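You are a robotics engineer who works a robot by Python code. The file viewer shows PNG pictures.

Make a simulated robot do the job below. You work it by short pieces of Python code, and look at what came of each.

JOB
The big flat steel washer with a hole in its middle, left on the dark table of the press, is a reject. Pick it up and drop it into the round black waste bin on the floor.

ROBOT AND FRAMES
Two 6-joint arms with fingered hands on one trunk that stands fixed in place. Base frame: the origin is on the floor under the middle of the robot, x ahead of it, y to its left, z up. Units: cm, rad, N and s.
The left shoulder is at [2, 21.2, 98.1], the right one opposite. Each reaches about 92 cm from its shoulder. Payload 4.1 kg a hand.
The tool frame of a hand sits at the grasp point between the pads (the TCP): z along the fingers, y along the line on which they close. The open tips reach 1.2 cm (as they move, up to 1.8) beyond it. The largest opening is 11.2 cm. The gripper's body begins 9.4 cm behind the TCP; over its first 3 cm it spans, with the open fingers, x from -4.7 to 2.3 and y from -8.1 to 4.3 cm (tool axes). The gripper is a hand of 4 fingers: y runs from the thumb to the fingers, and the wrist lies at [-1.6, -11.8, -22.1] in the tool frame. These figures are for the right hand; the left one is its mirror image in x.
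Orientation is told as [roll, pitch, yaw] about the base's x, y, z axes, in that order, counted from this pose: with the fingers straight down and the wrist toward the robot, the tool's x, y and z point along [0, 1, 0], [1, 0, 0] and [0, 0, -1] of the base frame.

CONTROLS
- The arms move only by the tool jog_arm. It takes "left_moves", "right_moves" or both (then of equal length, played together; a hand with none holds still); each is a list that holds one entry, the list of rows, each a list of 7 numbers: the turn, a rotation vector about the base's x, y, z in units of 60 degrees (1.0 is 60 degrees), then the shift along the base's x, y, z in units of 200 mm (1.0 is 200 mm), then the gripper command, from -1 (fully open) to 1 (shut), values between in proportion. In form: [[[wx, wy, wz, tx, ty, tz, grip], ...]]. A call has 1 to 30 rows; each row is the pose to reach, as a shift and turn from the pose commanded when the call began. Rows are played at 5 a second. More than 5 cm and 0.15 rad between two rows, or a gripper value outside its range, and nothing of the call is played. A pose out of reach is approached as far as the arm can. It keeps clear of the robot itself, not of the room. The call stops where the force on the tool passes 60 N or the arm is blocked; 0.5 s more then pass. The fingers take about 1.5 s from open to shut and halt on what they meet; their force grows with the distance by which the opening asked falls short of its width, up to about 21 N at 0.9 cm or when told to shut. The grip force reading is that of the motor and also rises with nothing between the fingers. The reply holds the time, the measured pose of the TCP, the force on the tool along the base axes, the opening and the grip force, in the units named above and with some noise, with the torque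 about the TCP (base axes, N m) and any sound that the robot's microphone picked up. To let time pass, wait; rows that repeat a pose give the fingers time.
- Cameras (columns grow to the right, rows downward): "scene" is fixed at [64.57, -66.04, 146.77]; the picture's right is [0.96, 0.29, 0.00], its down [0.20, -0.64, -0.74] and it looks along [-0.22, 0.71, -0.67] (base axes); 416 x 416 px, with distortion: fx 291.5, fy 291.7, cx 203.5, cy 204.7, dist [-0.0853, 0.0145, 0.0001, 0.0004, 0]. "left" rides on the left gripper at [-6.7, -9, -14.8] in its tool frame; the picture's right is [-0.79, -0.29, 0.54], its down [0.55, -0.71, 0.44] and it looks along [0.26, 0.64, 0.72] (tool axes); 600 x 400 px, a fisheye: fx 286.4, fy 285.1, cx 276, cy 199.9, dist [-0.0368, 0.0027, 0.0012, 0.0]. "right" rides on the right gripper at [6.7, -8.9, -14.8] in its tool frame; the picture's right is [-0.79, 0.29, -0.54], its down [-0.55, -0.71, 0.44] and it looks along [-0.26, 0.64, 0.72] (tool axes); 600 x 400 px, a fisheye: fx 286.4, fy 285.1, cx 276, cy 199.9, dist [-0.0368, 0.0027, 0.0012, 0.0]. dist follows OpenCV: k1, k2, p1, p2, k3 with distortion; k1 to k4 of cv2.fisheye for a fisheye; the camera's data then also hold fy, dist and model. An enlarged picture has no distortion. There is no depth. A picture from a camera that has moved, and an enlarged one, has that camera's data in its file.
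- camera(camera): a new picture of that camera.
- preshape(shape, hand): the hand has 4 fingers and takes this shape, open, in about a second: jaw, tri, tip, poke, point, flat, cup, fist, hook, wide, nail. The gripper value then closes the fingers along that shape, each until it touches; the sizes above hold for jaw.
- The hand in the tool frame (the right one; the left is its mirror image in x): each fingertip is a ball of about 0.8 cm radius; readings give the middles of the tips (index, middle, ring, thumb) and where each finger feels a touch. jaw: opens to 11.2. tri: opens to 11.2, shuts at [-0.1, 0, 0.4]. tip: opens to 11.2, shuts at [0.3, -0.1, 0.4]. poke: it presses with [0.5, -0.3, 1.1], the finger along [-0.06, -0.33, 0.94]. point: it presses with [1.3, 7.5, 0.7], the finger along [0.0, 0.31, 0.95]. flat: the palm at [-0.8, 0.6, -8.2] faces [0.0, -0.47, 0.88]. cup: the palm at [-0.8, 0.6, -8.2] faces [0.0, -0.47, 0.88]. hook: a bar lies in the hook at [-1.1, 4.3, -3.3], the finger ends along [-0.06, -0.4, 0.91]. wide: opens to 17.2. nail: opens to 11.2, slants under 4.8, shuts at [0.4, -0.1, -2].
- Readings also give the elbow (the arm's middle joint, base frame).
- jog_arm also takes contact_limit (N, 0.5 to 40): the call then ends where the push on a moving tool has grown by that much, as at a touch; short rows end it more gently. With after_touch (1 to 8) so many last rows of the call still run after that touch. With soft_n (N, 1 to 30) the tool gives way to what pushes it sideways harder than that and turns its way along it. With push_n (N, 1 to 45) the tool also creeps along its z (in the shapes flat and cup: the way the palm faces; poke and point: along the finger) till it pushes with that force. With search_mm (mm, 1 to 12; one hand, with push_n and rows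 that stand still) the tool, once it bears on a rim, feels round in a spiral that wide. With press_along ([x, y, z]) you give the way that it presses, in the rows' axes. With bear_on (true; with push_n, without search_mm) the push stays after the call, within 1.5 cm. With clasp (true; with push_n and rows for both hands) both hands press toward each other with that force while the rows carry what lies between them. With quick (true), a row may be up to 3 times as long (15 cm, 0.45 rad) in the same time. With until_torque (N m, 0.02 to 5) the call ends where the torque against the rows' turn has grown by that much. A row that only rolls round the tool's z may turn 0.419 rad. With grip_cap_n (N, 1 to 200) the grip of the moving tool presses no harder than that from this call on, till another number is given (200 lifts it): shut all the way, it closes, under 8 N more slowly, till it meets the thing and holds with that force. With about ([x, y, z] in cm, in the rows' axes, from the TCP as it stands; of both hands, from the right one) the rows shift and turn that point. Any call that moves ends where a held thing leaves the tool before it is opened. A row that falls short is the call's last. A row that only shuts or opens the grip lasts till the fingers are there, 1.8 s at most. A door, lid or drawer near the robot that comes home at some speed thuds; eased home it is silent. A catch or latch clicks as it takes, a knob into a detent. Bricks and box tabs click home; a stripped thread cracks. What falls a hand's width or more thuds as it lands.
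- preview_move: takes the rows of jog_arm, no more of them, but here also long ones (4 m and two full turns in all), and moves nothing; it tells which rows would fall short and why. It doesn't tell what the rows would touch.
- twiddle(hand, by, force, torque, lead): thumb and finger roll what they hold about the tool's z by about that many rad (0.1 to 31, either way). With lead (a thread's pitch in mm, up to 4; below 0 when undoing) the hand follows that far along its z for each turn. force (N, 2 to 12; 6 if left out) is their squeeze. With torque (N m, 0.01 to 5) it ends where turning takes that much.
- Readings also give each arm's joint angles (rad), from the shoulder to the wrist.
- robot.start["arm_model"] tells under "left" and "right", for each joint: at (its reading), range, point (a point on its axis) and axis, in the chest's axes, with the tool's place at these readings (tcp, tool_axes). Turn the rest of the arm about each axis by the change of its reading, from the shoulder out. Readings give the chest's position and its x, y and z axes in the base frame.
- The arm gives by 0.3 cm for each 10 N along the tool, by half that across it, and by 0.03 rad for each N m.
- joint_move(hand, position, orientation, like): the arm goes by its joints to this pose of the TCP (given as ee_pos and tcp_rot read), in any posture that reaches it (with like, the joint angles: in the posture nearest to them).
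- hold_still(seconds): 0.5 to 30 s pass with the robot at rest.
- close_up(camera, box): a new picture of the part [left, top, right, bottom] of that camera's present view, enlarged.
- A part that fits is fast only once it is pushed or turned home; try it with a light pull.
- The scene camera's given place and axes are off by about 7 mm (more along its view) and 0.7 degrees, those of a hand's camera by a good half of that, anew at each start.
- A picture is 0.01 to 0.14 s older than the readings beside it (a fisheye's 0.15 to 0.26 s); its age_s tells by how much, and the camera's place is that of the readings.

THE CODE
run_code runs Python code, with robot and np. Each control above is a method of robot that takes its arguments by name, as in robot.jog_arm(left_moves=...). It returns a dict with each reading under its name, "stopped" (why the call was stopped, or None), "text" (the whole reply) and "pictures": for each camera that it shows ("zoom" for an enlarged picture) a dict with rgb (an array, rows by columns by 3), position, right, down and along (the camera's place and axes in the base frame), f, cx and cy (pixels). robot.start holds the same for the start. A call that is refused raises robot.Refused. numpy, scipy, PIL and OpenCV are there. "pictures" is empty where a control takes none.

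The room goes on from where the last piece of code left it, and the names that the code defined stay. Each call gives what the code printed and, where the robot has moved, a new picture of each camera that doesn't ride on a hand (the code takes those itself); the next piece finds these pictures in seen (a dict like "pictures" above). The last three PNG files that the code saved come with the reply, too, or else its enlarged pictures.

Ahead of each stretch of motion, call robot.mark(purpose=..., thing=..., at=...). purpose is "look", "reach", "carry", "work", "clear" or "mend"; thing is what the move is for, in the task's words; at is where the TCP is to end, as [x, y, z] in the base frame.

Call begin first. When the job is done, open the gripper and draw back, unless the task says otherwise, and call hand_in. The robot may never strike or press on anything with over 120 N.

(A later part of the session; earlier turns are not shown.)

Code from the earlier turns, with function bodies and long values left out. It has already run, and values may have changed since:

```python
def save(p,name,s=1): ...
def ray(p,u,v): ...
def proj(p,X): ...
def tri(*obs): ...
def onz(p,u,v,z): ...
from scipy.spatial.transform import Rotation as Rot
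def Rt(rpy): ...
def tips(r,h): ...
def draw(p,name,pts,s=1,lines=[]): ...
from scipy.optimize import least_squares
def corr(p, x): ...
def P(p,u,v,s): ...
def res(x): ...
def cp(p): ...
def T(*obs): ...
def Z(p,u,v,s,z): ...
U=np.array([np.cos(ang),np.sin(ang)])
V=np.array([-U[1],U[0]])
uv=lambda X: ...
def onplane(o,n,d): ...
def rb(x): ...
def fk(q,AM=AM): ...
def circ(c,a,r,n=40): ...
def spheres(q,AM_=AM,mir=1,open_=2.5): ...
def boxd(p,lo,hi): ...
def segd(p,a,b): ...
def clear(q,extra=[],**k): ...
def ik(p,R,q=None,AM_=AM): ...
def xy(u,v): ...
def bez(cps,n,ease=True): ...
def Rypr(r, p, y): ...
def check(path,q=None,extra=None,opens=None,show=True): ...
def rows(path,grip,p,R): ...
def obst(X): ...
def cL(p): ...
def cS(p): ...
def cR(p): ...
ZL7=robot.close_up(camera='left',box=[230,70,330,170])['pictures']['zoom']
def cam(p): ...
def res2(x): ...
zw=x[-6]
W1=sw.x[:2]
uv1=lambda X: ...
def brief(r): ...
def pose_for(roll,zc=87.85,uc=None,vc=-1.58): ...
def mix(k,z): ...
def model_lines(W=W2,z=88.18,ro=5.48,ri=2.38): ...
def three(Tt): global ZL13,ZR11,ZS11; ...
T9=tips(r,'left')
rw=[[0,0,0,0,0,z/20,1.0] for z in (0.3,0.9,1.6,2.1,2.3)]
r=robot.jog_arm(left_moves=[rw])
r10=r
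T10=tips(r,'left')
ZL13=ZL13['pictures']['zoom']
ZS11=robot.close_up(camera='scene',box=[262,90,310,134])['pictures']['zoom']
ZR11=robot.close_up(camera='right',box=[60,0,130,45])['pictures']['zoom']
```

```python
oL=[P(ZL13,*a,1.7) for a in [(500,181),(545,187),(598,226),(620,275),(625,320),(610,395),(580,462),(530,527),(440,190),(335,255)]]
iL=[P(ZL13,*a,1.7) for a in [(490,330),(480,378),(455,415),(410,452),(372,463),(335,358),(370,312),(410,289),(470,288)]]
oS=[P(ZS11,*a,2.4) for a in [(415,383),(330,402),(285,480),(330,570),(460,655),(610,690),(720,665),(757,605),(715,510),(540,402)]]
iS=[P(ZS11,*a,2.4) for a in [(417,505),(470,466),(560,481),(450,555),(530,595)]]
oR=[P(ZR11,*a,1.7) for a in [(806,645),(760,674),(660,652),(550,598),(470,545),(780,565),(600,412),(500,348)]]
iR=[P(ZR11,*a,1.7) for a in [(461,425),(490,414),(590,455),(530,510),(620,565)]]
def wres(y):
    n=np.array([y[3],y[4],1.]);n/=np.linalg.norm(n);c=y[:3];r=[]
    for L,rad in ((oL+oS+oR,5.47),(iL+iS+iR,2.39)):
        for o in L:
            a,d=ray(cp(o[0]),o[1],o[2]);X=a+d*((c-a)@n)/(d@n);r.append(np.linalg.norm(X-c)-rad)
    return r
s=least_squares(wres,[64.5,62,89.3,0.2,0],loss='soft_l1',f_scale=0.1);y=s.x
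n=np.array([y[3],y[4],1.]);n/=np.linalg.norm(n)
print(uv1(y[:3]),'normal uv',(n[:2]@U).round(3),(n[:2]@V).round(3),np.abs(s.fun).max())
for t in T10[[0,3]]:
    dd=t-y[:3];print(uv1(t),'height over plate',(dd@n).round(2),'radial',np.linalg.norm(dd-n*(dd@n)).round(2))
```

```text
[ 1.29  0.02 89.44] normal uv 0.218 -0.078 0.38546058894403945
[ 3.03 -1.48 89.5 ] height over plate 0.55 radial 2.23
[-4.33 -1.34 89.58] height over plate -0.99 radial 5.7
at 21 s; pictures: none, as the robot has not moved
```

```python
pc=np.array(r10['left_ee_pos']);rc=np.array(r10['left_tcp_rot']);q10=np.array(r10['left_joint angles'])
w0=np.r_[pc,rc];w1=np.r_[pc[:2]-1.62*V-0.5*U,pc[2]-0.05,0.01,rc[1],rc[2]]
pathD=np.array([w0+(w1-w0)*k for k in (0.1,0.3,0.55,0.8,0.95,1.0)])
out=check(pathD[-1:],q10,opens=[4])
robot.mark(purpose='mend',thing='the big flat steel washer',at=[float(a) for a in w1[:3]])
r=robot.jog_arm(left_moves=rows(pathD,1.0,pc,Rt(rc)));brief(r);r11=r
T11=tips(r,'left');print([uv1(t) for t in T11])
three(T11)
```

```text
0 [61.41 59.69 90.06  0.01 -0.03 -0.08] 0.0 {'ram': (3.4, 'fore'), 'plate': (2.7, 'wrist'), 'ring': (2.7, 'fore'), 'diebase': (3.5, 'thumb'), 'table': (1.1, 'thumb')}
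None {'time_s': 22.4, 'left_ee_pos': [61.62, 59.7, 90.54], 'left_tcp_rot': [0.01, -0.045, -0.075], 'left_ft_force': [2.1, 1.1, 5.0], 'left_moment': [-0.08, -0.41, 0.13], 'left_width': 7.19, 'left_grasp_force': 14.0, 'left_shape': 'nail', 'left_fingertips': [[-0.86, 3.11, 0.52], [1.11, -2.1, -5.55], [2.85, -2.37, -6.32], [-0.1, -2.71, -0.2]], 'left_touch': [[-0.79, 3.21, 1.21], None, None, [-0.07, -2.42, -0.98]], 'left_joint angles': [0.513, 0.815, 0.0, 0.696, 0.145, 0.902, -0.764], 'left_elbow': [27.7, 42.89, 114.23], "left joints allow a turn about the tool's z of": [0.175, -0.349]}
[array([ 2.11, -3.13, 90.15]), array([-3.52, -1.72, 96.  ]), array([-3.98, -0.02, 96.78]), array([-3.78, -2.9 , 90.62])]
at 22 s; pictures: scene, a.png, b.png, c.png
```

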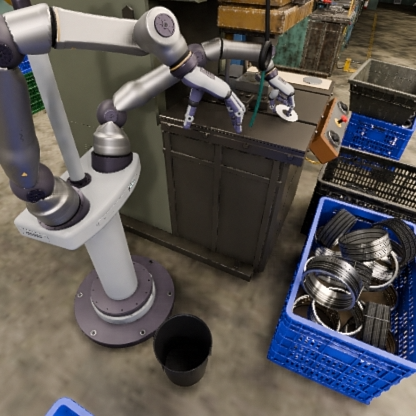

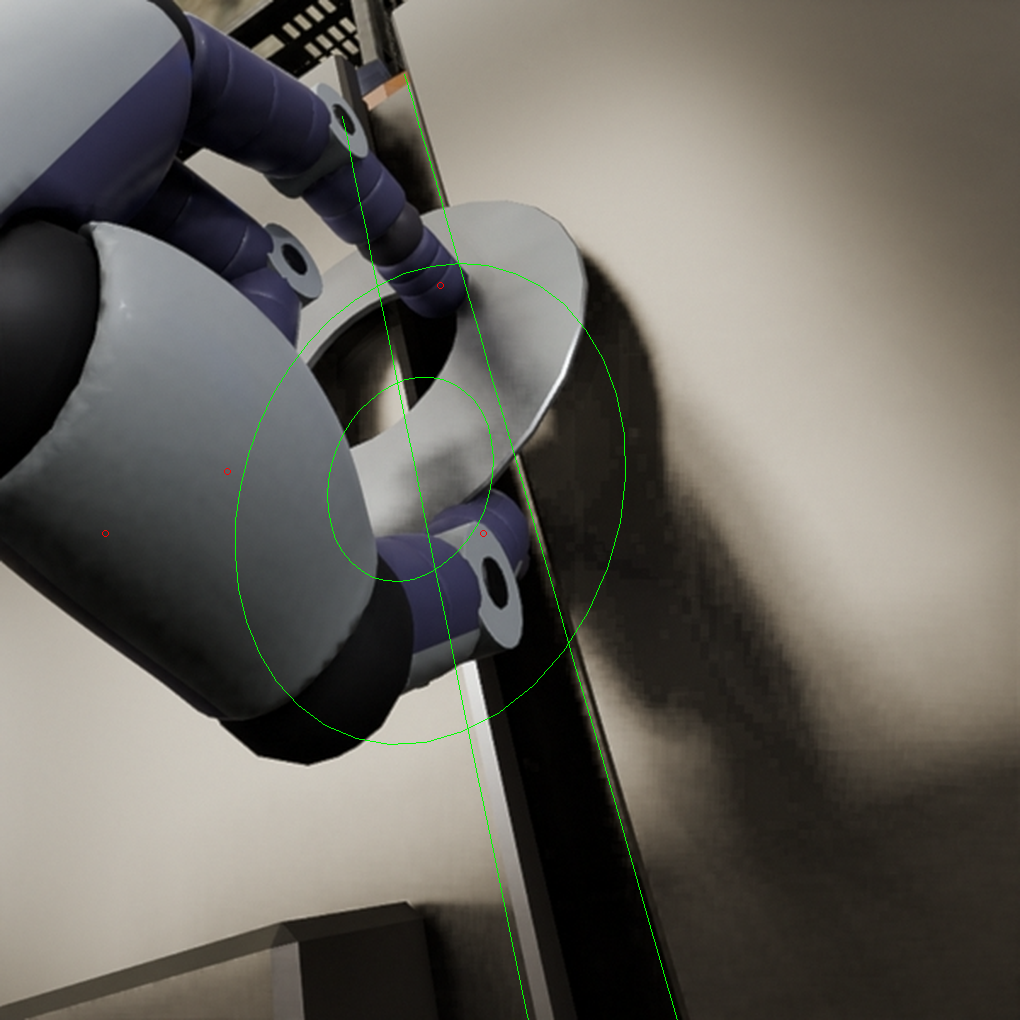

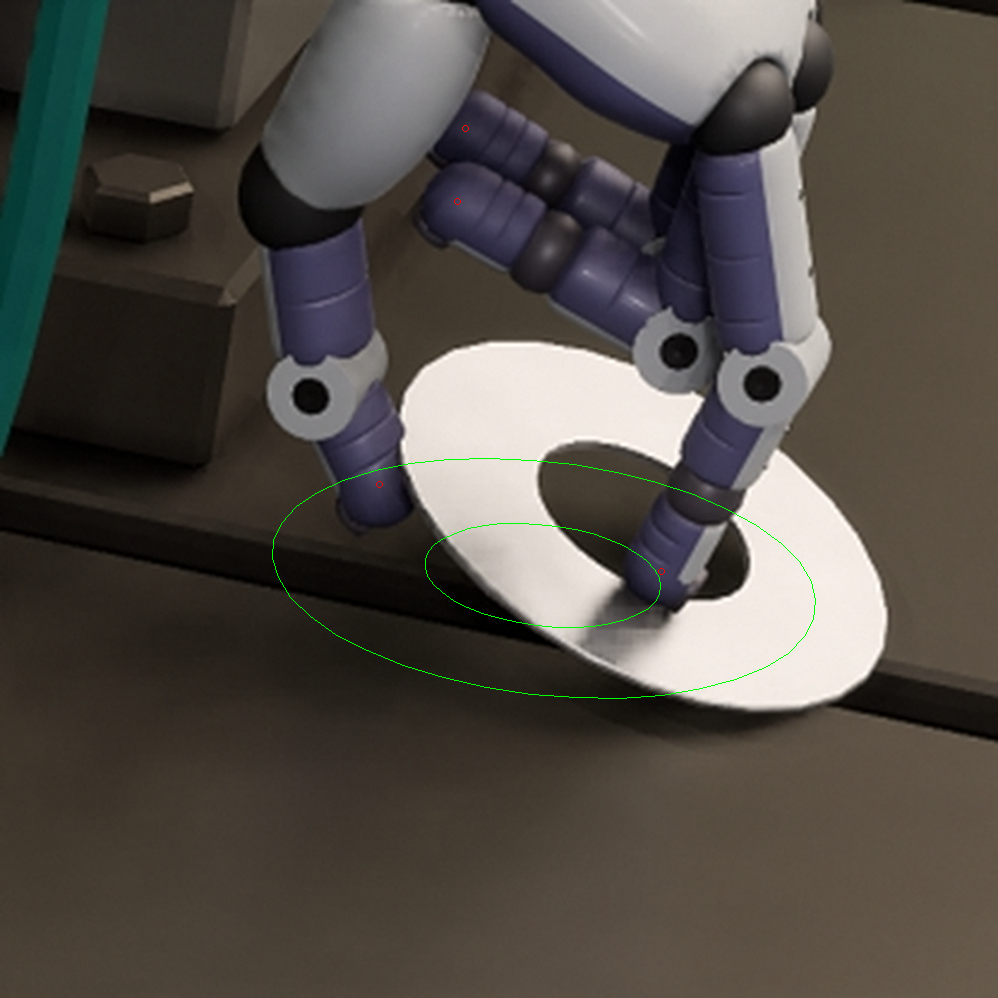

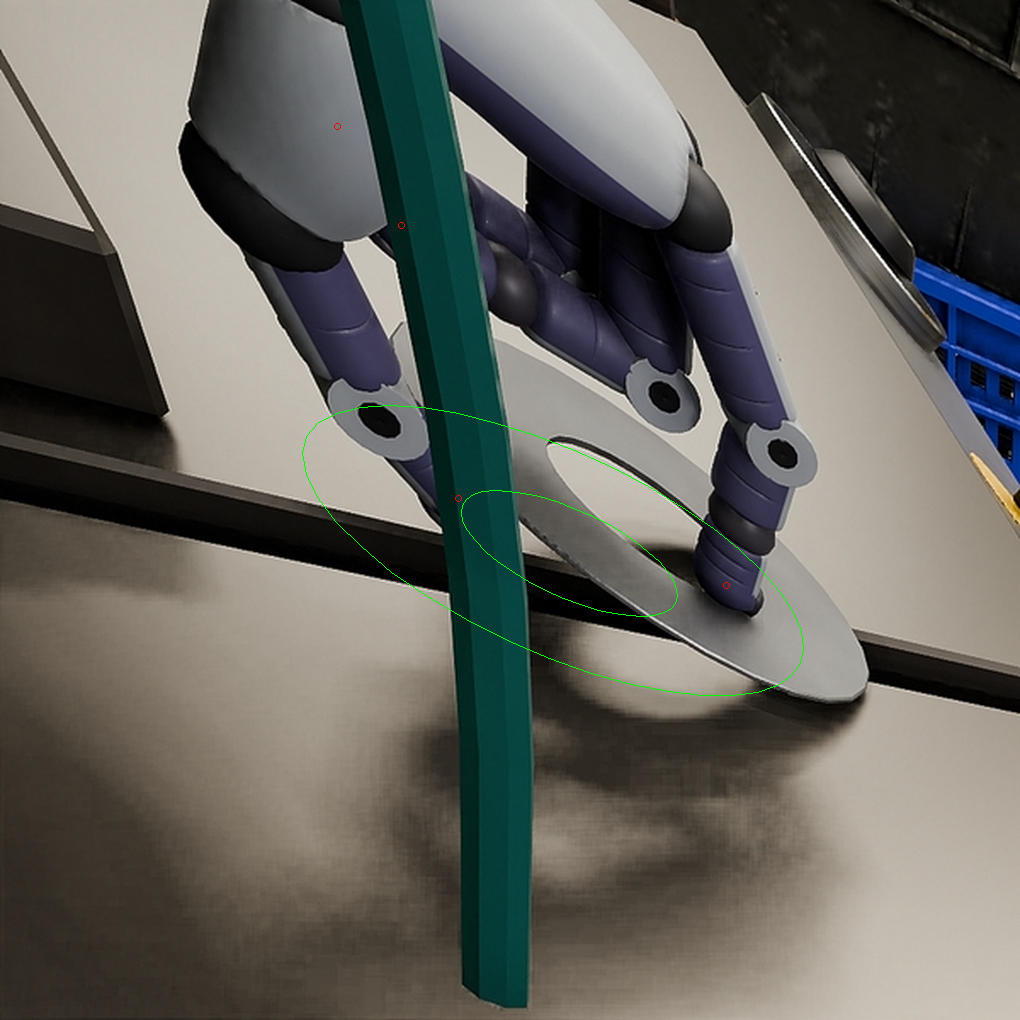

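```python
def fitw(O,I,y0):
    def wres(y):
        n=np.array([np.sin(y[3]),0,np.cos(y[3])]);n=Rot.from_rotvec([y[4],0,0]).apply(n);c=y[:3];r=[]
        for L,rad in ((O,5.47),(I,2.39)):
            for o in L:
                Cc=circ(c,n,rad,360);q=proj(cp(o[0]),Cc);k=np.argmin(np.hypot(q[:,0]-o[1],q[:,1]-o[2]))
                a,d=ray(cp(o[0]),o[1],o[2]);t=Cc[(k+1)%359]-Cc[k-1];m=np.cross(t,d);m/=np.linalg.norm(m);r.append((Cc[k]-a)@m)
        return r
    s=least_squares(wres,y0,loss='soft_l1',f_scale=0.1,diff_step=1e-4);y=s.x
    n=Rot.from_rotvec([y[4],0,0]).apply([np.sin(y[3]),0,np.cos(y[3])]);return y[:3],n,np.abs(s.fun).max()
oL=[P(ZL13,*a,1.7) for a in [(497,200),(540,210),(575,245),(585,290),(570,360),(520,445),(470,500),(440,211),(335,268)]]
iL=[P(ZL13,*a,1.7) for a in [(456,325),(445,368),(410,412),(360,445),(310,358),(345,320),(390,296)]]
oS=[P(ZS11,*a,2.4) for a in [(500,341),(430,360),(401,420),(440,530),(540,632),(680,702),(800,706),(870,670),(886,610),(850,515),(600,350)]]
iS=[P(ZS11,*a,2.4) for a in [(538,475),(580,441),(660,460),(570,535),(720,598),(749,560)]]
oR=[P(ZR11,*a,1.7) for a in [(868,680),(835,702),(740,672),(640,610),(550,540),(830,575),(620,405),(520,345)]]
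iR=[P(ZR11,*a,1.7) for a in [(547,445),(575,438),(650,475),(600,515),(670,572)]]
c,n,e=fitw(oL+oS+oR,iL+iS+iR,[64,61,90,0.35,0.0])
print(uv1(c),'normal uv',(n[:2]@U).round(3),(n[:2]@V).round(3),n[2].round(3),e)
e1=np.r_[U,0]-n*(n[:2]@U);e1/=np.linalg.norm(e1);e2=np.cross(n,e1)
R11=Rt(r11['left_tcp_rot']);p11=np.array(r11['left_ee_pos'])
for nm,t in list(zip(('index','middle','ring','thumb'),T11))+[('touch',p11+R11@np.array(a)) for a in r11['left_touch'] if a]:
    dd=t-c;print(nm,uv1(t),'in plate',np.round([dd@e1,dd@e2,dd@n],2),'radial',np.hypot(dd@e1,dd@e2).round(2))
cc=circ(c,n,5.47,100);print('lowest',uv1(cc[np.argmin(cc[:,2])]),'highest',uv1(cc[np.argmax(cc[:,2])]))
for nm,o in {'midPIP':[P(ZS11,678,351,2.4),P(ZR11,661,397,1.7),P(ZL13,294,259,1.7)],'idxPIP':[P(ZS11,762,383,2.4),P(ZR11,782,454,1.7),P(ZL13,344,119,1.7)],'thIP':[P(ZS11,311,396,2.4),P(ZR11,378,420,1.7),P(ZL13,496,582,1.7)]}.items():
    X,e=T(*o);dd=X-c;print(nm,uv1(X),e,'tool',(R11.T@(X-p11)).round(2),'plate',np.round([dd@e1,dd@e2,dd@n],2))
```

```text
[ 1.19 -0.85 90.09] normal uv 0.346 -0.067 0.936 0.45130750113453677
index [ 2.11 -3.13 90.15] in plate [ 0.78 -2.26  0.53] radial 2.4
middle [-3.52 -1.72 96.  ] in plate [-6.48 -0.44  3.96] radial 6.5
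ring [-3.98 -0.02 96.78] in plate [-7.14  1.31  4.41] radial 7.26
thumb [-3.78 -2.9  90.62] in plate [-4.9  -2.01 -1.09] radial 5.29
touch [ 2.23 -3.04 89.47] in plate [ 1.14 -2.23 -0.07] radial 2.5
touch [-3.53 -2.86 91.41] in plate [-4.93 -1.91 -0.27] radial 5.29
lowest [ 6.21 -1.86 88.16] highest [-3.86 -0.02 92.02]
midPIP [ 1.35 -2.04 94.11] [0.03, 0.03, 0.03] tool [ 0.33  2.63 -3.45] plate [-1.27 -0.89  3.9 ]
idxPIP [ 3.4  -4.14 94.69] [0.02, 0.01, 0.02] tool [-1.94  4.51 -3.97] plate [ 0.41 -2.95  5.29]
thIP [-5.27 -3.83 92.53] [0.03, 0.05, 0.06] tool [-0.87 -4.19 -2.19] plate [-6.98 -2.8   0.25]
at 22 s; pictures: none, as the robot has not moved
```

```python
r=robot.preshape(shape='tip',hand='left');brief(r);r12=r
print([l for l in r['text'].split('\n') if not l.startswith(('right','chest','left'))])
T12=tips(r,'left');print([uv1(t) for t in T12])
three(T12)
```

```text
None {'time_s': 23.3, 'left_ee_pos': [61.38, 59.65, 90.13], 'left_tcp_rot': [0.009, -0.025, -0.082], 'left_ft_force': [-0.3, 0.3, 0.0], 'left_moment': [0.03, -0.02, -0.04], 'left_width': 10.47, 'left_grasp_force': 0.0, 'left_shape': 'tip', 'left_fingertips': [[-1.18, 5.98, 0.51], [1.05, -1.63, -3.81], [2.71, -2.2, -4.6], [-0.07, -6.3, 0.13]], 'left_joint angles': [0.511, 0.824, 0.0, 0.688, 0.133, 0.918, -0.759], 'left_elbow': [28.2, 42.51, 114.34]}
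['time_s: 23.3']
[array([ 4.75, -3.32, 89.76]), array([-3.12, -1.78, 93.91]), array([-3.84, -0.18, 94.7 ]), array([-7.58, -3.24, 89.84])]
at 23 s; pictures: scene, a.png, b.png, c.png
```

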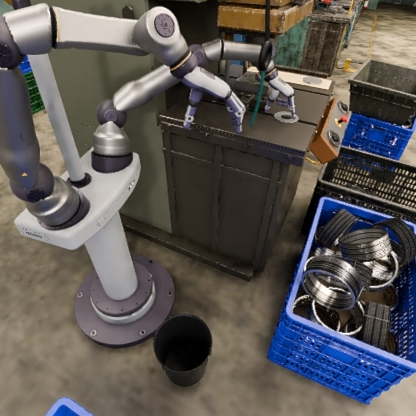

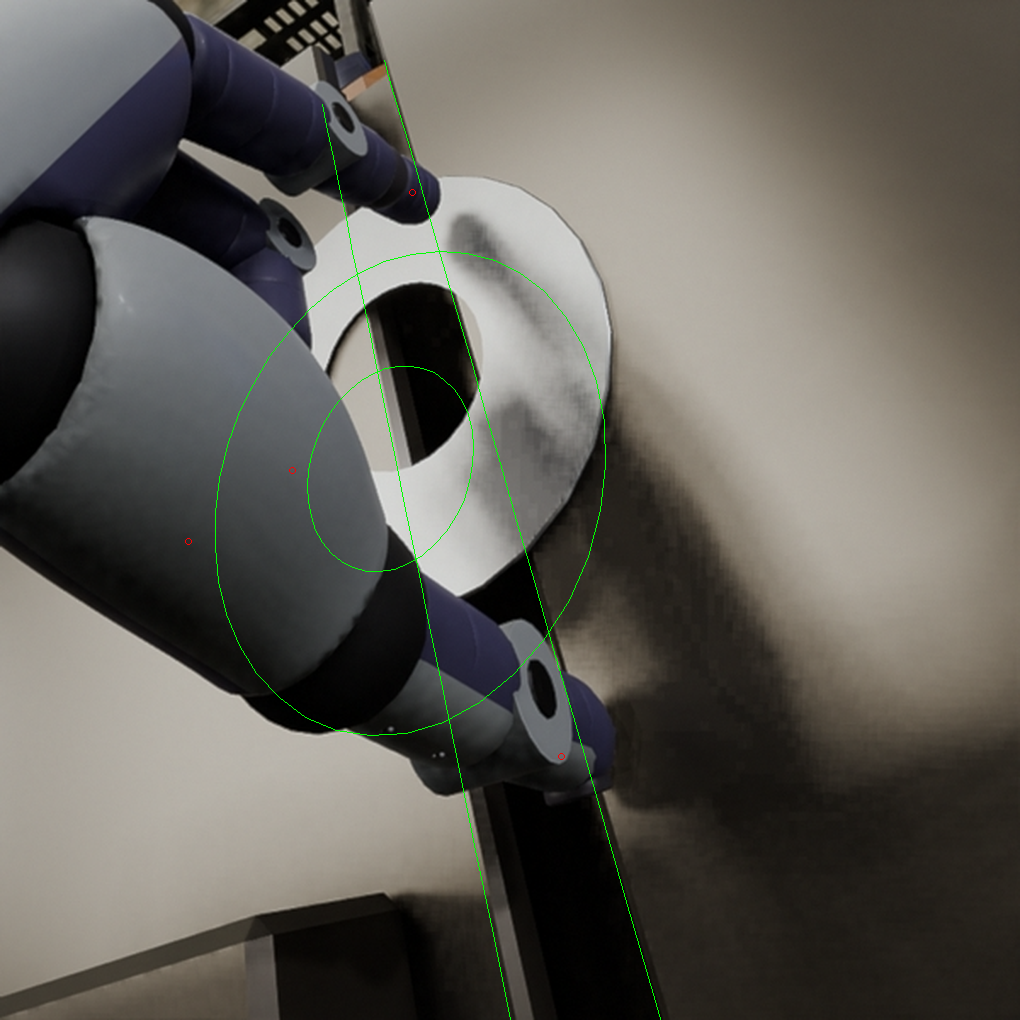

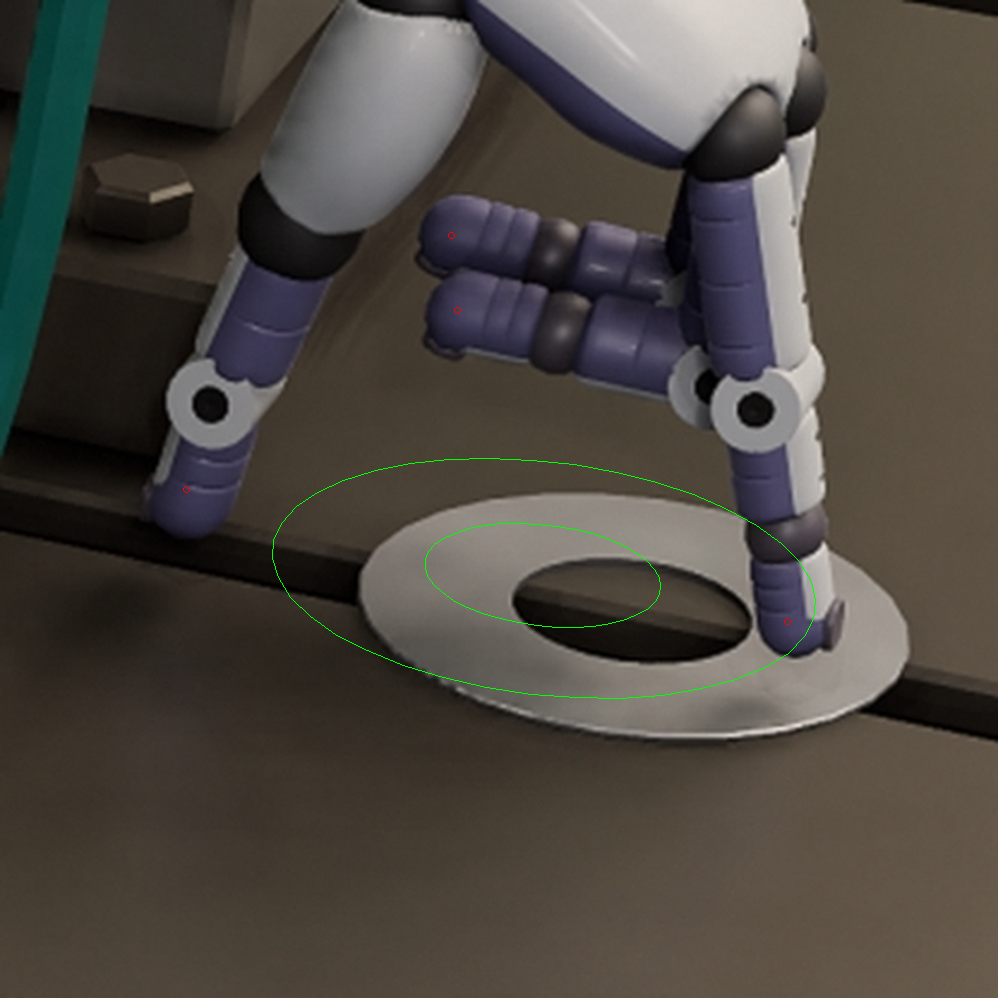

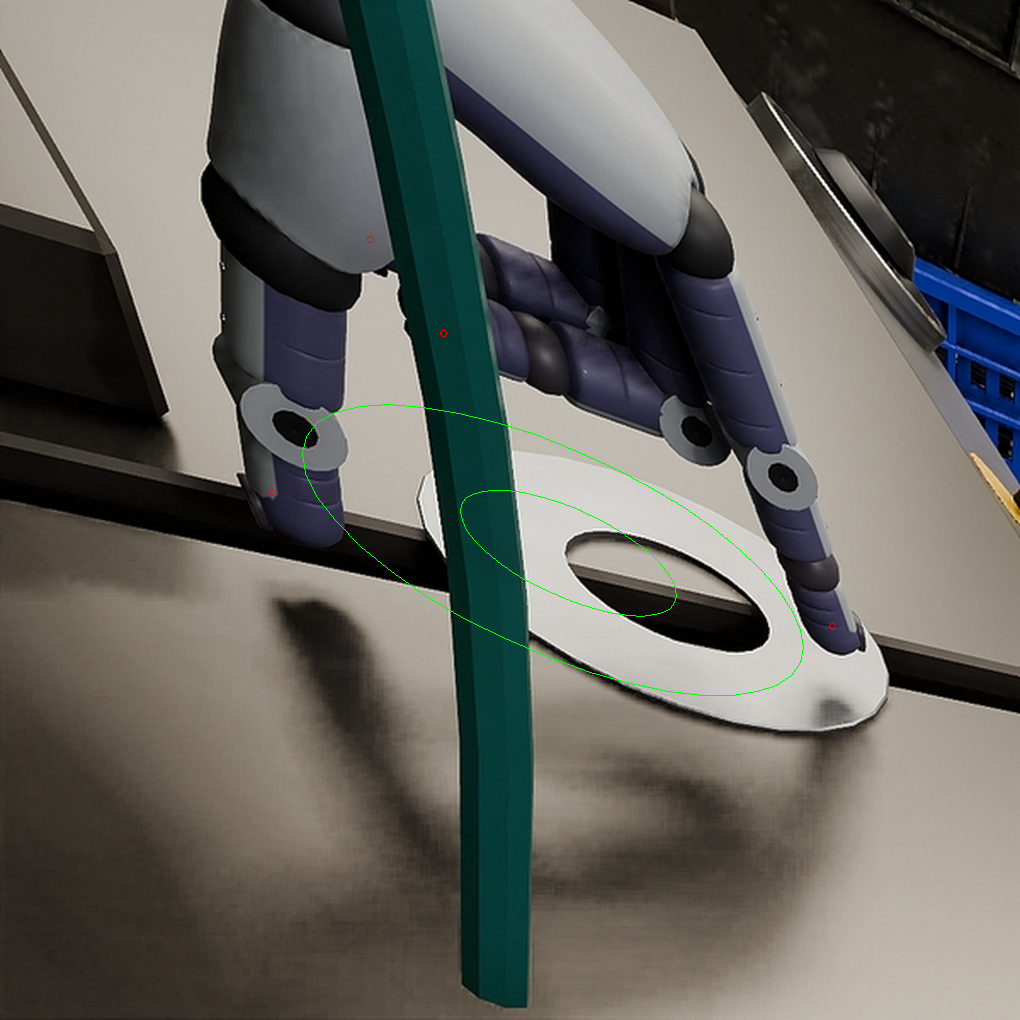

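```python
oo=np.array([Z(ZL13,*a,1.7,zw) for a in [(460,176),(520,187),(575,230),(605,300),(608,380),(585,470),(530,548),(470,592),(325,237)]])
ii=np.array([Z(ZL13,*a,1.7,zw) for a in [(420,282),(468,305),(482,355),(465,420),(420,463),(385,471),(370,303),(335,350)]])
sw=least_squares(lambda y:np.r_[np.linalg.norm(oo[:,:2]-y[:2],axis=1)-y[2],np.linalg.norm(ii[:,:2]-y[:2],axis=1)-y[3]],[63,62,5.5,2.3]);W3=sw.x[:2]
print(uv1(np.r_[W3,zw]),sw.x[2:],'scene',uv1(Z(ZS11,633,612,2.4,zw)))
print('slot',[uv1(Z(ZL13,*a,1.7,88.02)) for a in [(364,310),(402,468),(470,800),(455,292),(530,552),(668,1015)]])
uend=np.array([77.82,59.27])@U
for a in [(339,360),(357,366),(387,400),(388,474),(407,508)]:
    print('slot end',uv1(onplane(P(ZL7,*a,1.5),np.r_[U,0],uend)))
ftM=np.array([[-0.86,3.55,0.66],[-0.06,-3.55,0.44]])
def pose2(ft,roll,zc,ui,vi,vt):
    def f(y):
        R=Rt([roll,y[3],y[4]]);a=y[:3]+R@ft[0];b=y[:3]+R@ft[1]
        A=np.r_[(a[:2]-W1)@U,(a[:2]-W1)@V,a[2]];B=np.r_[(b[:2]-W1)@U,(b[:2]-W1)@V,b[2]]
        return [A[1]-vi,B[1]-vt,A[2]-zc,B[2]-zc,A[0]-ui]
    y=least_squares(f,[62,61,88,0,0]).x;return np.r_[y[:3],roll,y[3],y[4]]
uc=uv1(np.r_[W3,0])[0]
wB=pose2(ftM,0.01,89.35,uc-0.3,-1.53,-1.66);print(wB)
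pc=np.array(r12['left_ee_pos']);rc=np.array(r12['left_tcp_rot']);w0=np.r_[pc,rc]
pathE=np.array([w0+(wB-w0)*k for k in (0.1,0.3,0.55,0.8,0.95,1.0)])
gE=np.array([-0.7,-0.45,-0.2,0.0,0.0,0.0])
out=check(np.array([pathE[-1],pathE[-1]-[0,0,2.45,0,0,0]]),np.array(r12['left_joint angles']),opens=[3.5,3.5])
robot.mark(purpose='reach',thing='the big flat steel washer',at=[float(a) for a in wB[:3]-[0,0,2.45]])
r=robot.jog_arm(left_moves=rows(pathE,gE,pc,Rt(rc)),grip_cap_n=200);brief(r);r13=r
T13=tips(r,'left');print([uv1(t) for t in T13])
def model_lines(W=W3,z=88.18,ro=5.46,ri=2.38):
    zz=np.array([0,0,1.]);return [circ(np.r_[W,z],zz,ro),circ(np.r_[W,z],zz,ri)]+[[np.r_[W1+u*U+v*V,88.02] for u in np.linspace(-12,12,20)] for v in (-0.3,-2.88)]
three(T13)
```

```text
[ 1.28 -0.99 88.18] [5.50994953 2.38493494] scene [ 1.38 -0.92 88.18]
slot [array([ 3.67, -0.26, 88.02]), array([-0.95, -0.41, 88.02]), array([-7.54, -0.38, 88.02]), array([ 2.69, -2.95, 88.02]), array([-3.87, -2.93, 88.02]), array([-10.92,  -2.98,  88.02])]
slot end [14.96 -0.36 88.07]
slot end [14.96 -0.52 87.83]
slot end [14.96 -0.55 87.08]
slot end [14.96  0.22 85.88]
slot end [14.96  0.35 85.15]
[60.29036965 61.35226001 89.90428673  0.01       -0.03210008 -0.03520015]
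0 [60.29 61.35 89.9   0.01 -0.03 -0.04] 0.0 {'ram': (3.3, 'fore'), 'plate': (2.5, 'wrist'), 'diebase': (2.1, 'thumb'), 'table': (0.9, 'thumb')}
1 [60.29 61.35 87.45  0.01 -0.03 -0.04] 0.0 {'ram': (3.9, 'elbow'), 'diebase': (2.0, 'thumb'), 'table': (-0.8, 'fing')}
None {'time_s': 25.1, 'left_ee_pos': [60.38, 61.38, 89.7], 'left_tcp_rot': [0.011, -0.029, -0.034], 'left_ft_force': [-0.1, 0.5, 0.1], 'left_moment': [-0.02, -0.03, -0.03], 'left_width': 5.62, 'left_grasp_force': 0.0, 'left_shape': 'tip', 'left_fingertips': [[-0.93, 3.46, 0.48], [1.0, -1.51, -3.53], [2.71, -2.2, -4.6], [0.02, -3.76, 0.29]], 'left_joint angles': [0.541, 0.798, 0.0, 0.737, 0.134, 0.876, -0.749], 'left_elbow': [27.2, 43.06, 114.78], "left joints allow a turn about the tool's z of": [0.175, -0.349]}
[array([ 0.98, -1.57, 89.31]), array([-4.31, -0.36, 93.2 ]), array([-5.25,  1.23, 94.26]), array([-6.31, -1.57, 89.3 ])]
at 25 s; pictures: scene, a.png, b.png, c.png
```

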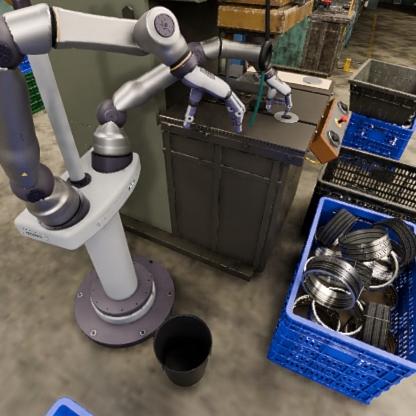

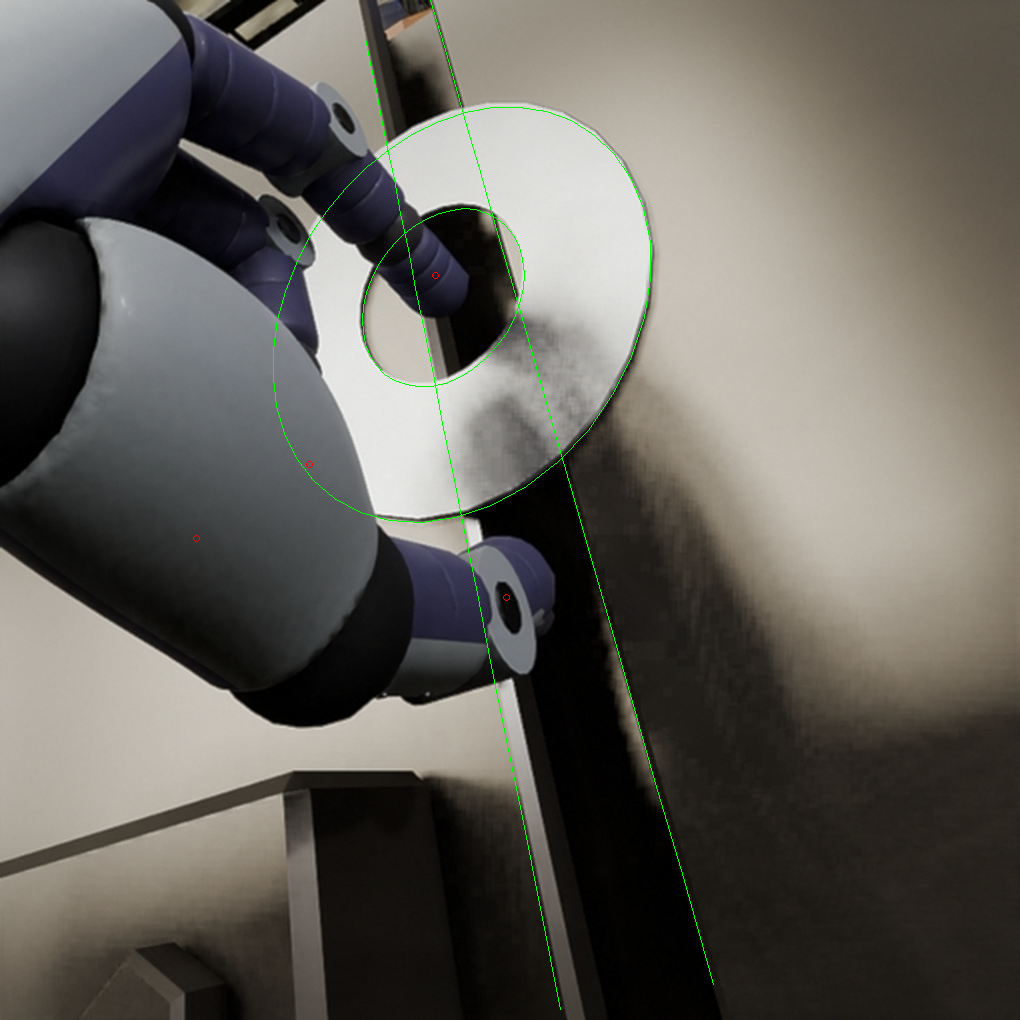

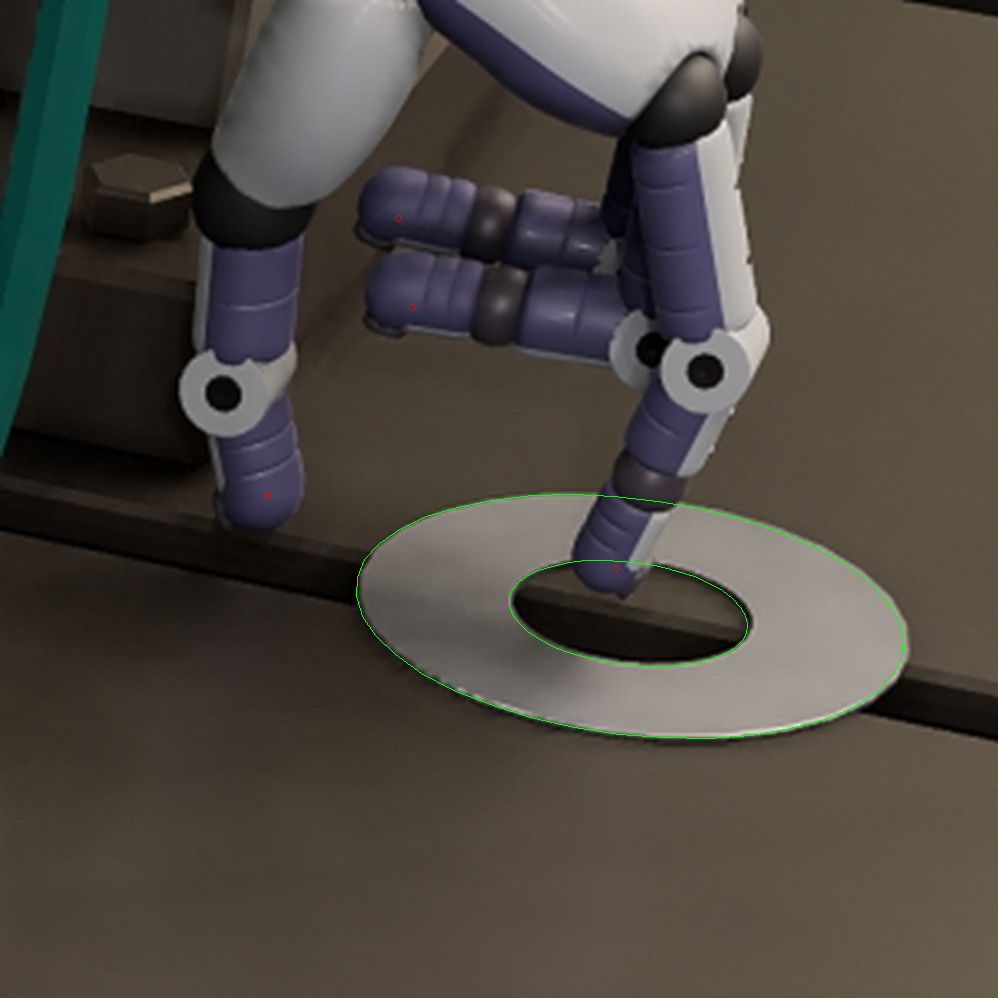

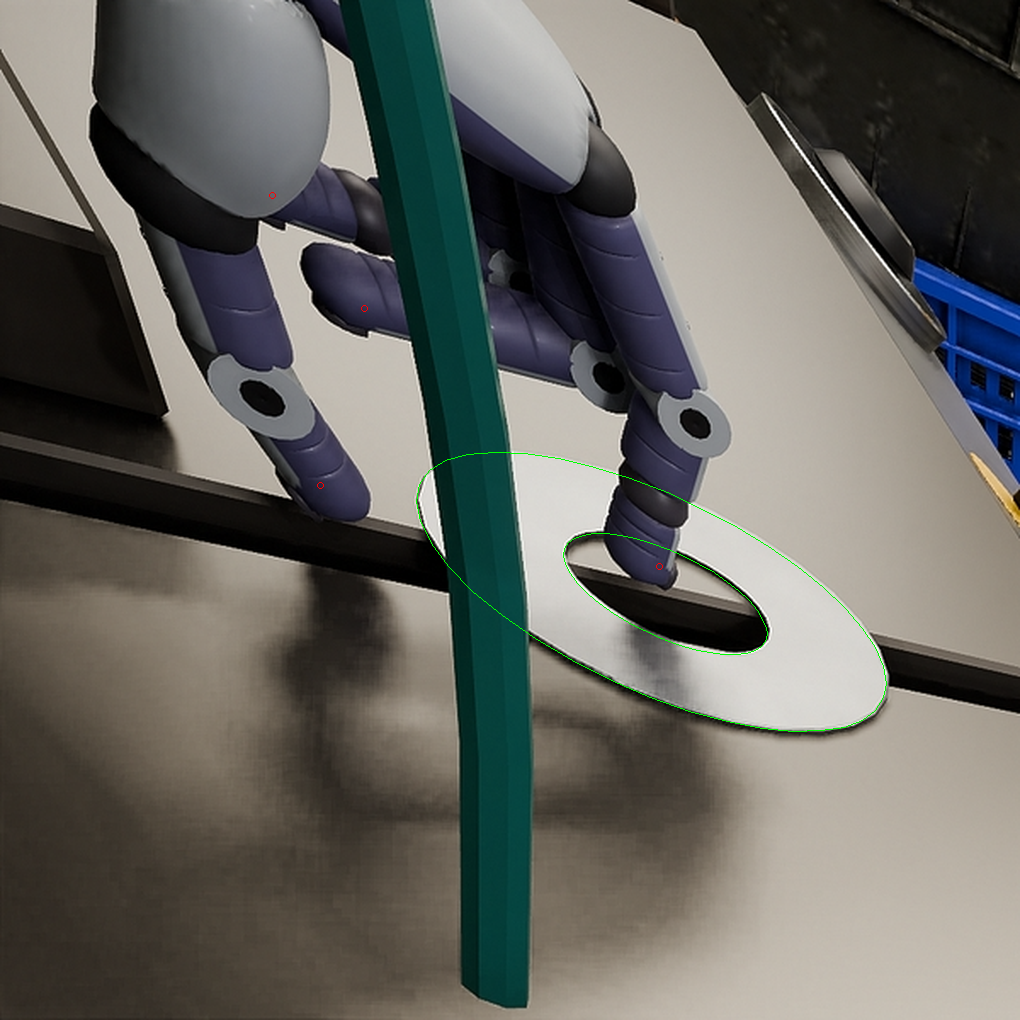

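```python
d=-0.05*V
rw=[[0,0,0,d[0]/20,d[1]/20,-z/20,0.0] for z in (0.4,0.9,1.4,1.9,2.3,2.55)]
r=robot.jog_arm(left_moves=[[[float(a) for a in w] for w in rw]],contact_limit=5);brief(r);r14=r
T14=tips(r,'left');print([uv1(t) for t in T14])
three(T14)
```

```text
None {'time_s': 26.8, 'left_ee_pos': [60.32, 61.31, 87.3], 'left_tcp_rot': [0.011, -0.029, -0.034], 'left_ft_force': [-0.1, 0.5, 0.6], 'left_moment': [0.05, -0.01, -0.01], 'left_width': 5.55, 'left_grasp_force': 0.0, 'left_shape': 'tip', 'left_fingertips': [[-0.89, 3.49, 0.5], [1.0, -1.51, -3.53], [2.67, -2.09, -4.58], [0.06, -3.74, 0.35]], 'left_joint angles': [0.553, 0.813, 0.0, 0.787, 0.154, 0.813, -0.778], 'left_elbow': [27.03, 43.58, 114.19], "left joints allow a turn about the tool's z of": [0.175, -0.349]}
[array([ 0.95, -1.6 , 86.89]), array([-4.36, -0.44, 90.8 ]), array([-5.18,  1.12, 91.85]), array([-6.34, -1.61, 86.84])]
at 27 s; pictures: scene, a.png, b.png, c.png
```

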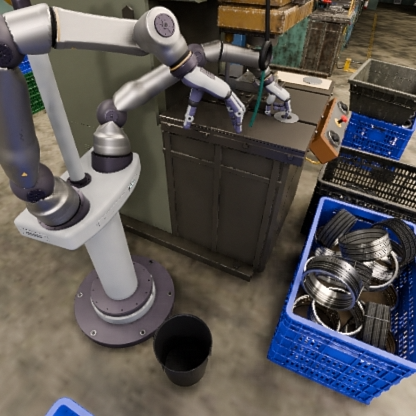

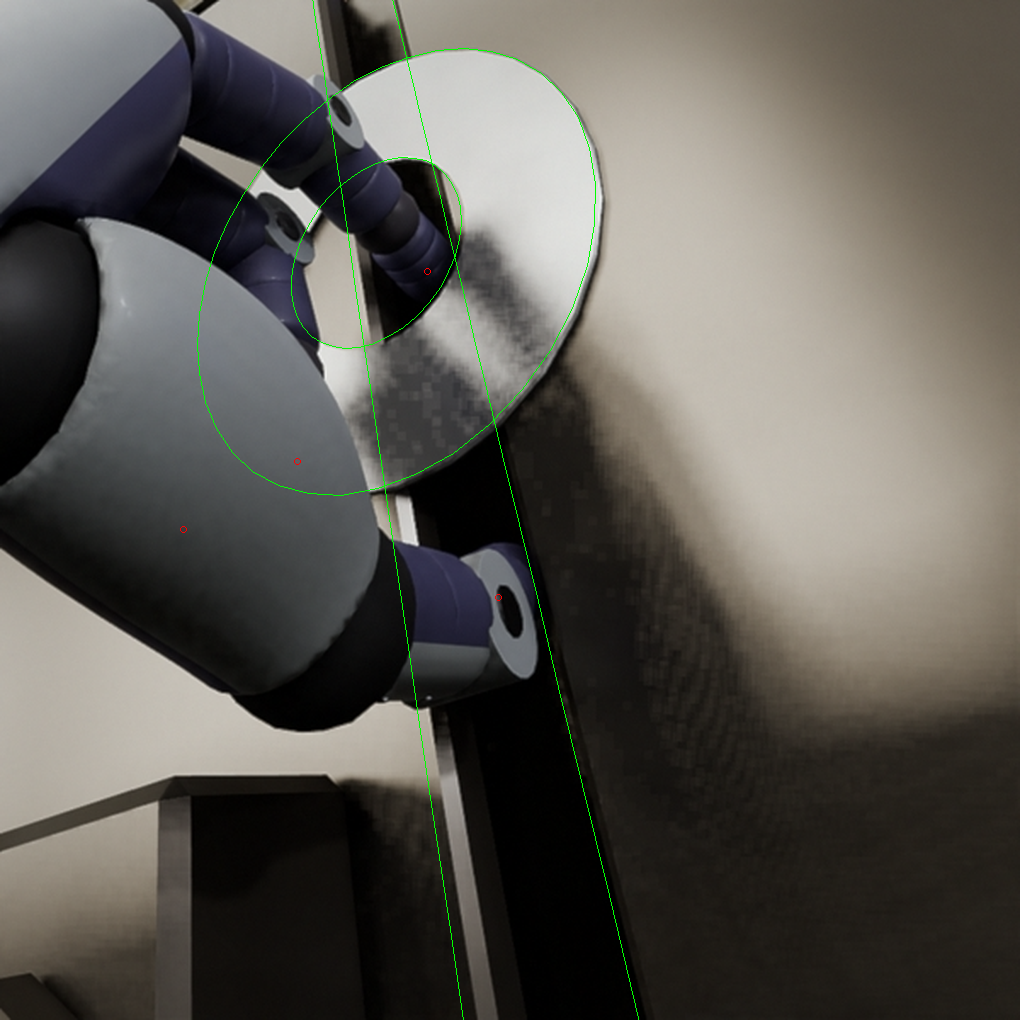

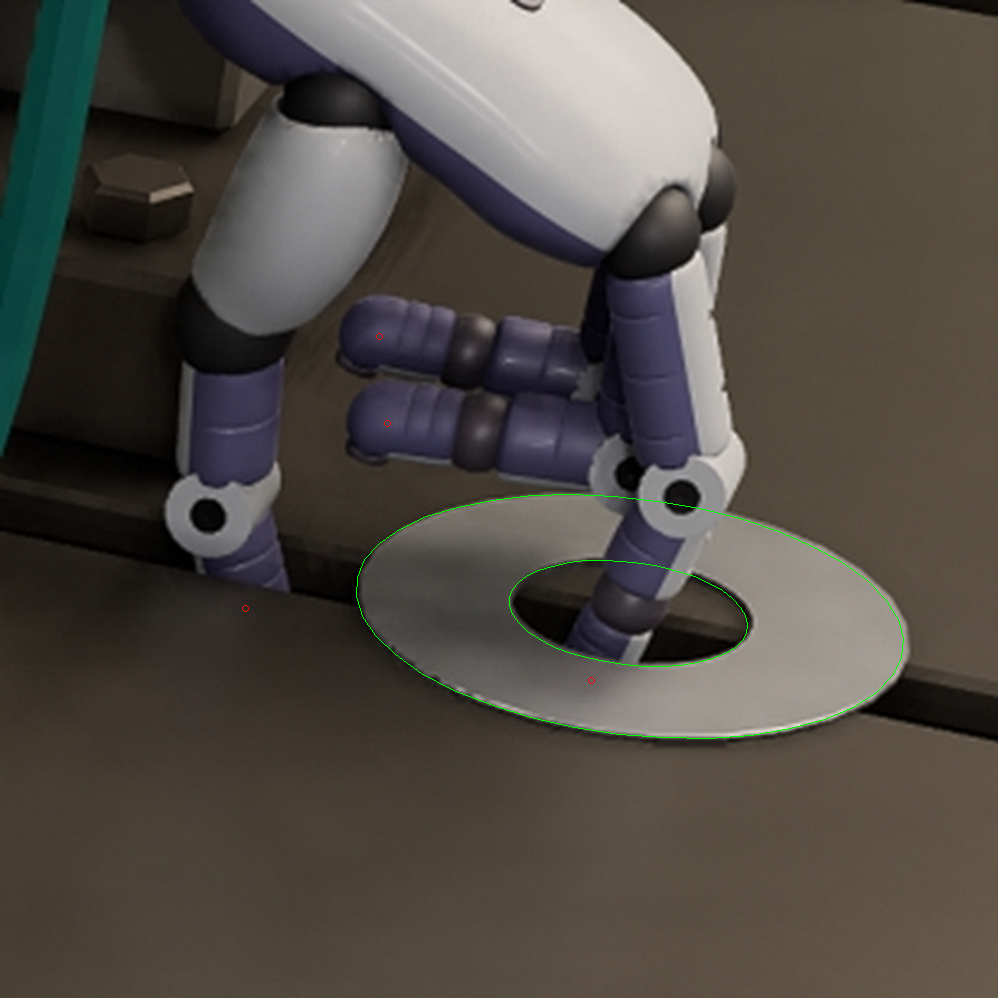

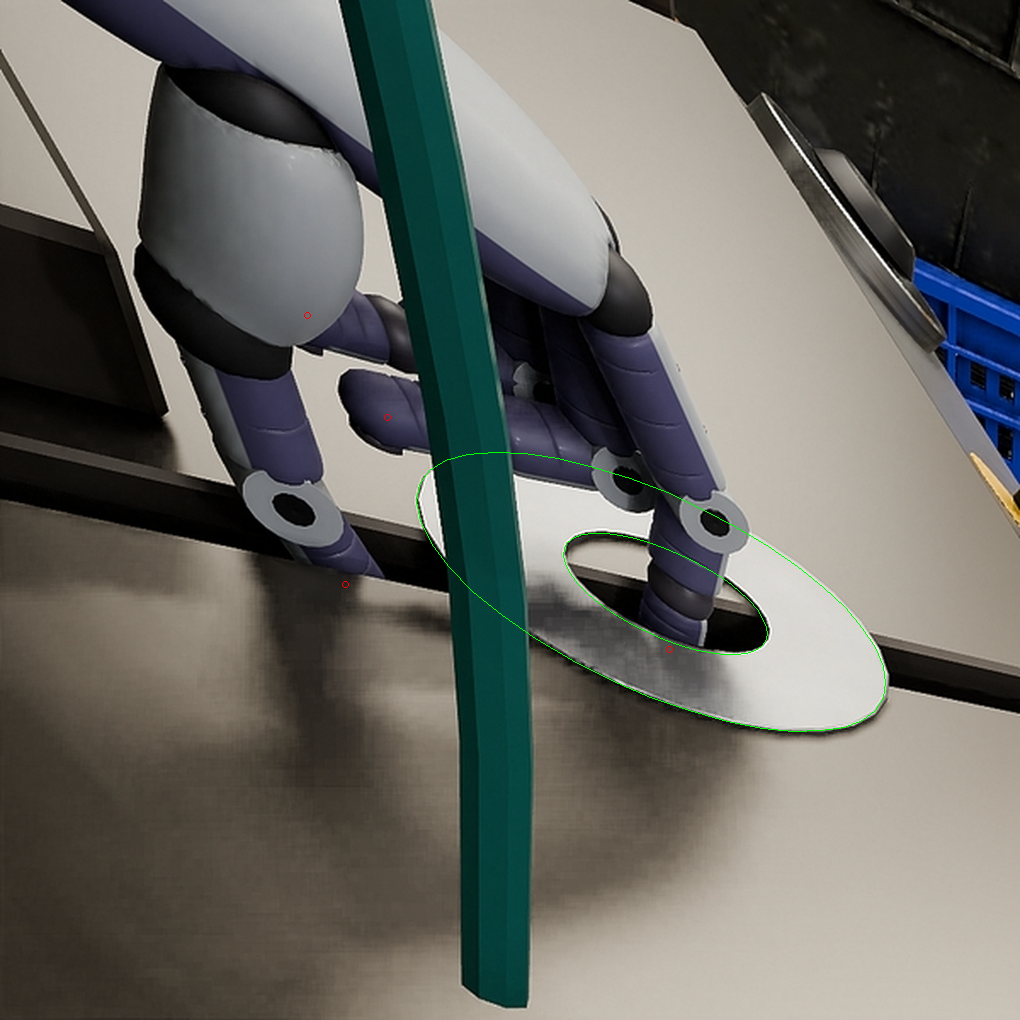

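```python
rw=[]
for k,g in ((0.3,0.2),(0.7,0.35),(1,0.5),(1,1.0),(1,1.0)):
    d=-0.9*U*k;rw.append([0,0,0,float(d[0]/20),float(d[1]/20),0,g])
r=robot.jog_arm(left_moves=[rw],grip_cap_n=12);brief(r);r15=r
T15=tips(r,'left');print([uv1(t) for t in T15])
three(T15)
```

```text
None {'time_s': 28.7, 'left_ee_pos': [59.51, 61.27, 87.41], 'left_tcp_rot': [0.011, -0.03, -0.034], 'left_ft_force': [0.3, 1.0, 0.1], 'left_mean force': [-0.01, 0.18, 0.2], 'left_moment': [0.0, -0.03, 0.04], 'left_width': 2.19, 'left_grasp_force': 12.1, 'left_shape': 'tip', 'left_fingertips': [[-0.68, 0.9, 0.14], [1.12, -2.05, -5.32], [2.7, -2.43, -6.22], [-0.06, -1.18, 0.14]], 'left_touch': [[-0.79, 1.22, -1.53], None, None, [-0.1, -1.59, -1.91]], 'left_joint angles': [0.562, 0.785, 0.0, 0.84, 0.168, 0.789, -0.796], 'left_elbow': [26.34, 43.79, 114.81], "left joints allow a turn about the tool's z of": [0.175, -0.349]}
[array([-2.44, -1.91, 87.29]), array([-5.76, -0.59, 92.68]), array([-6.36,  0.91, 93.58]), array([-4.58, -1.57, 87.23])]
at 29 s; pictures: scene, a.png, b.png, c.png
```

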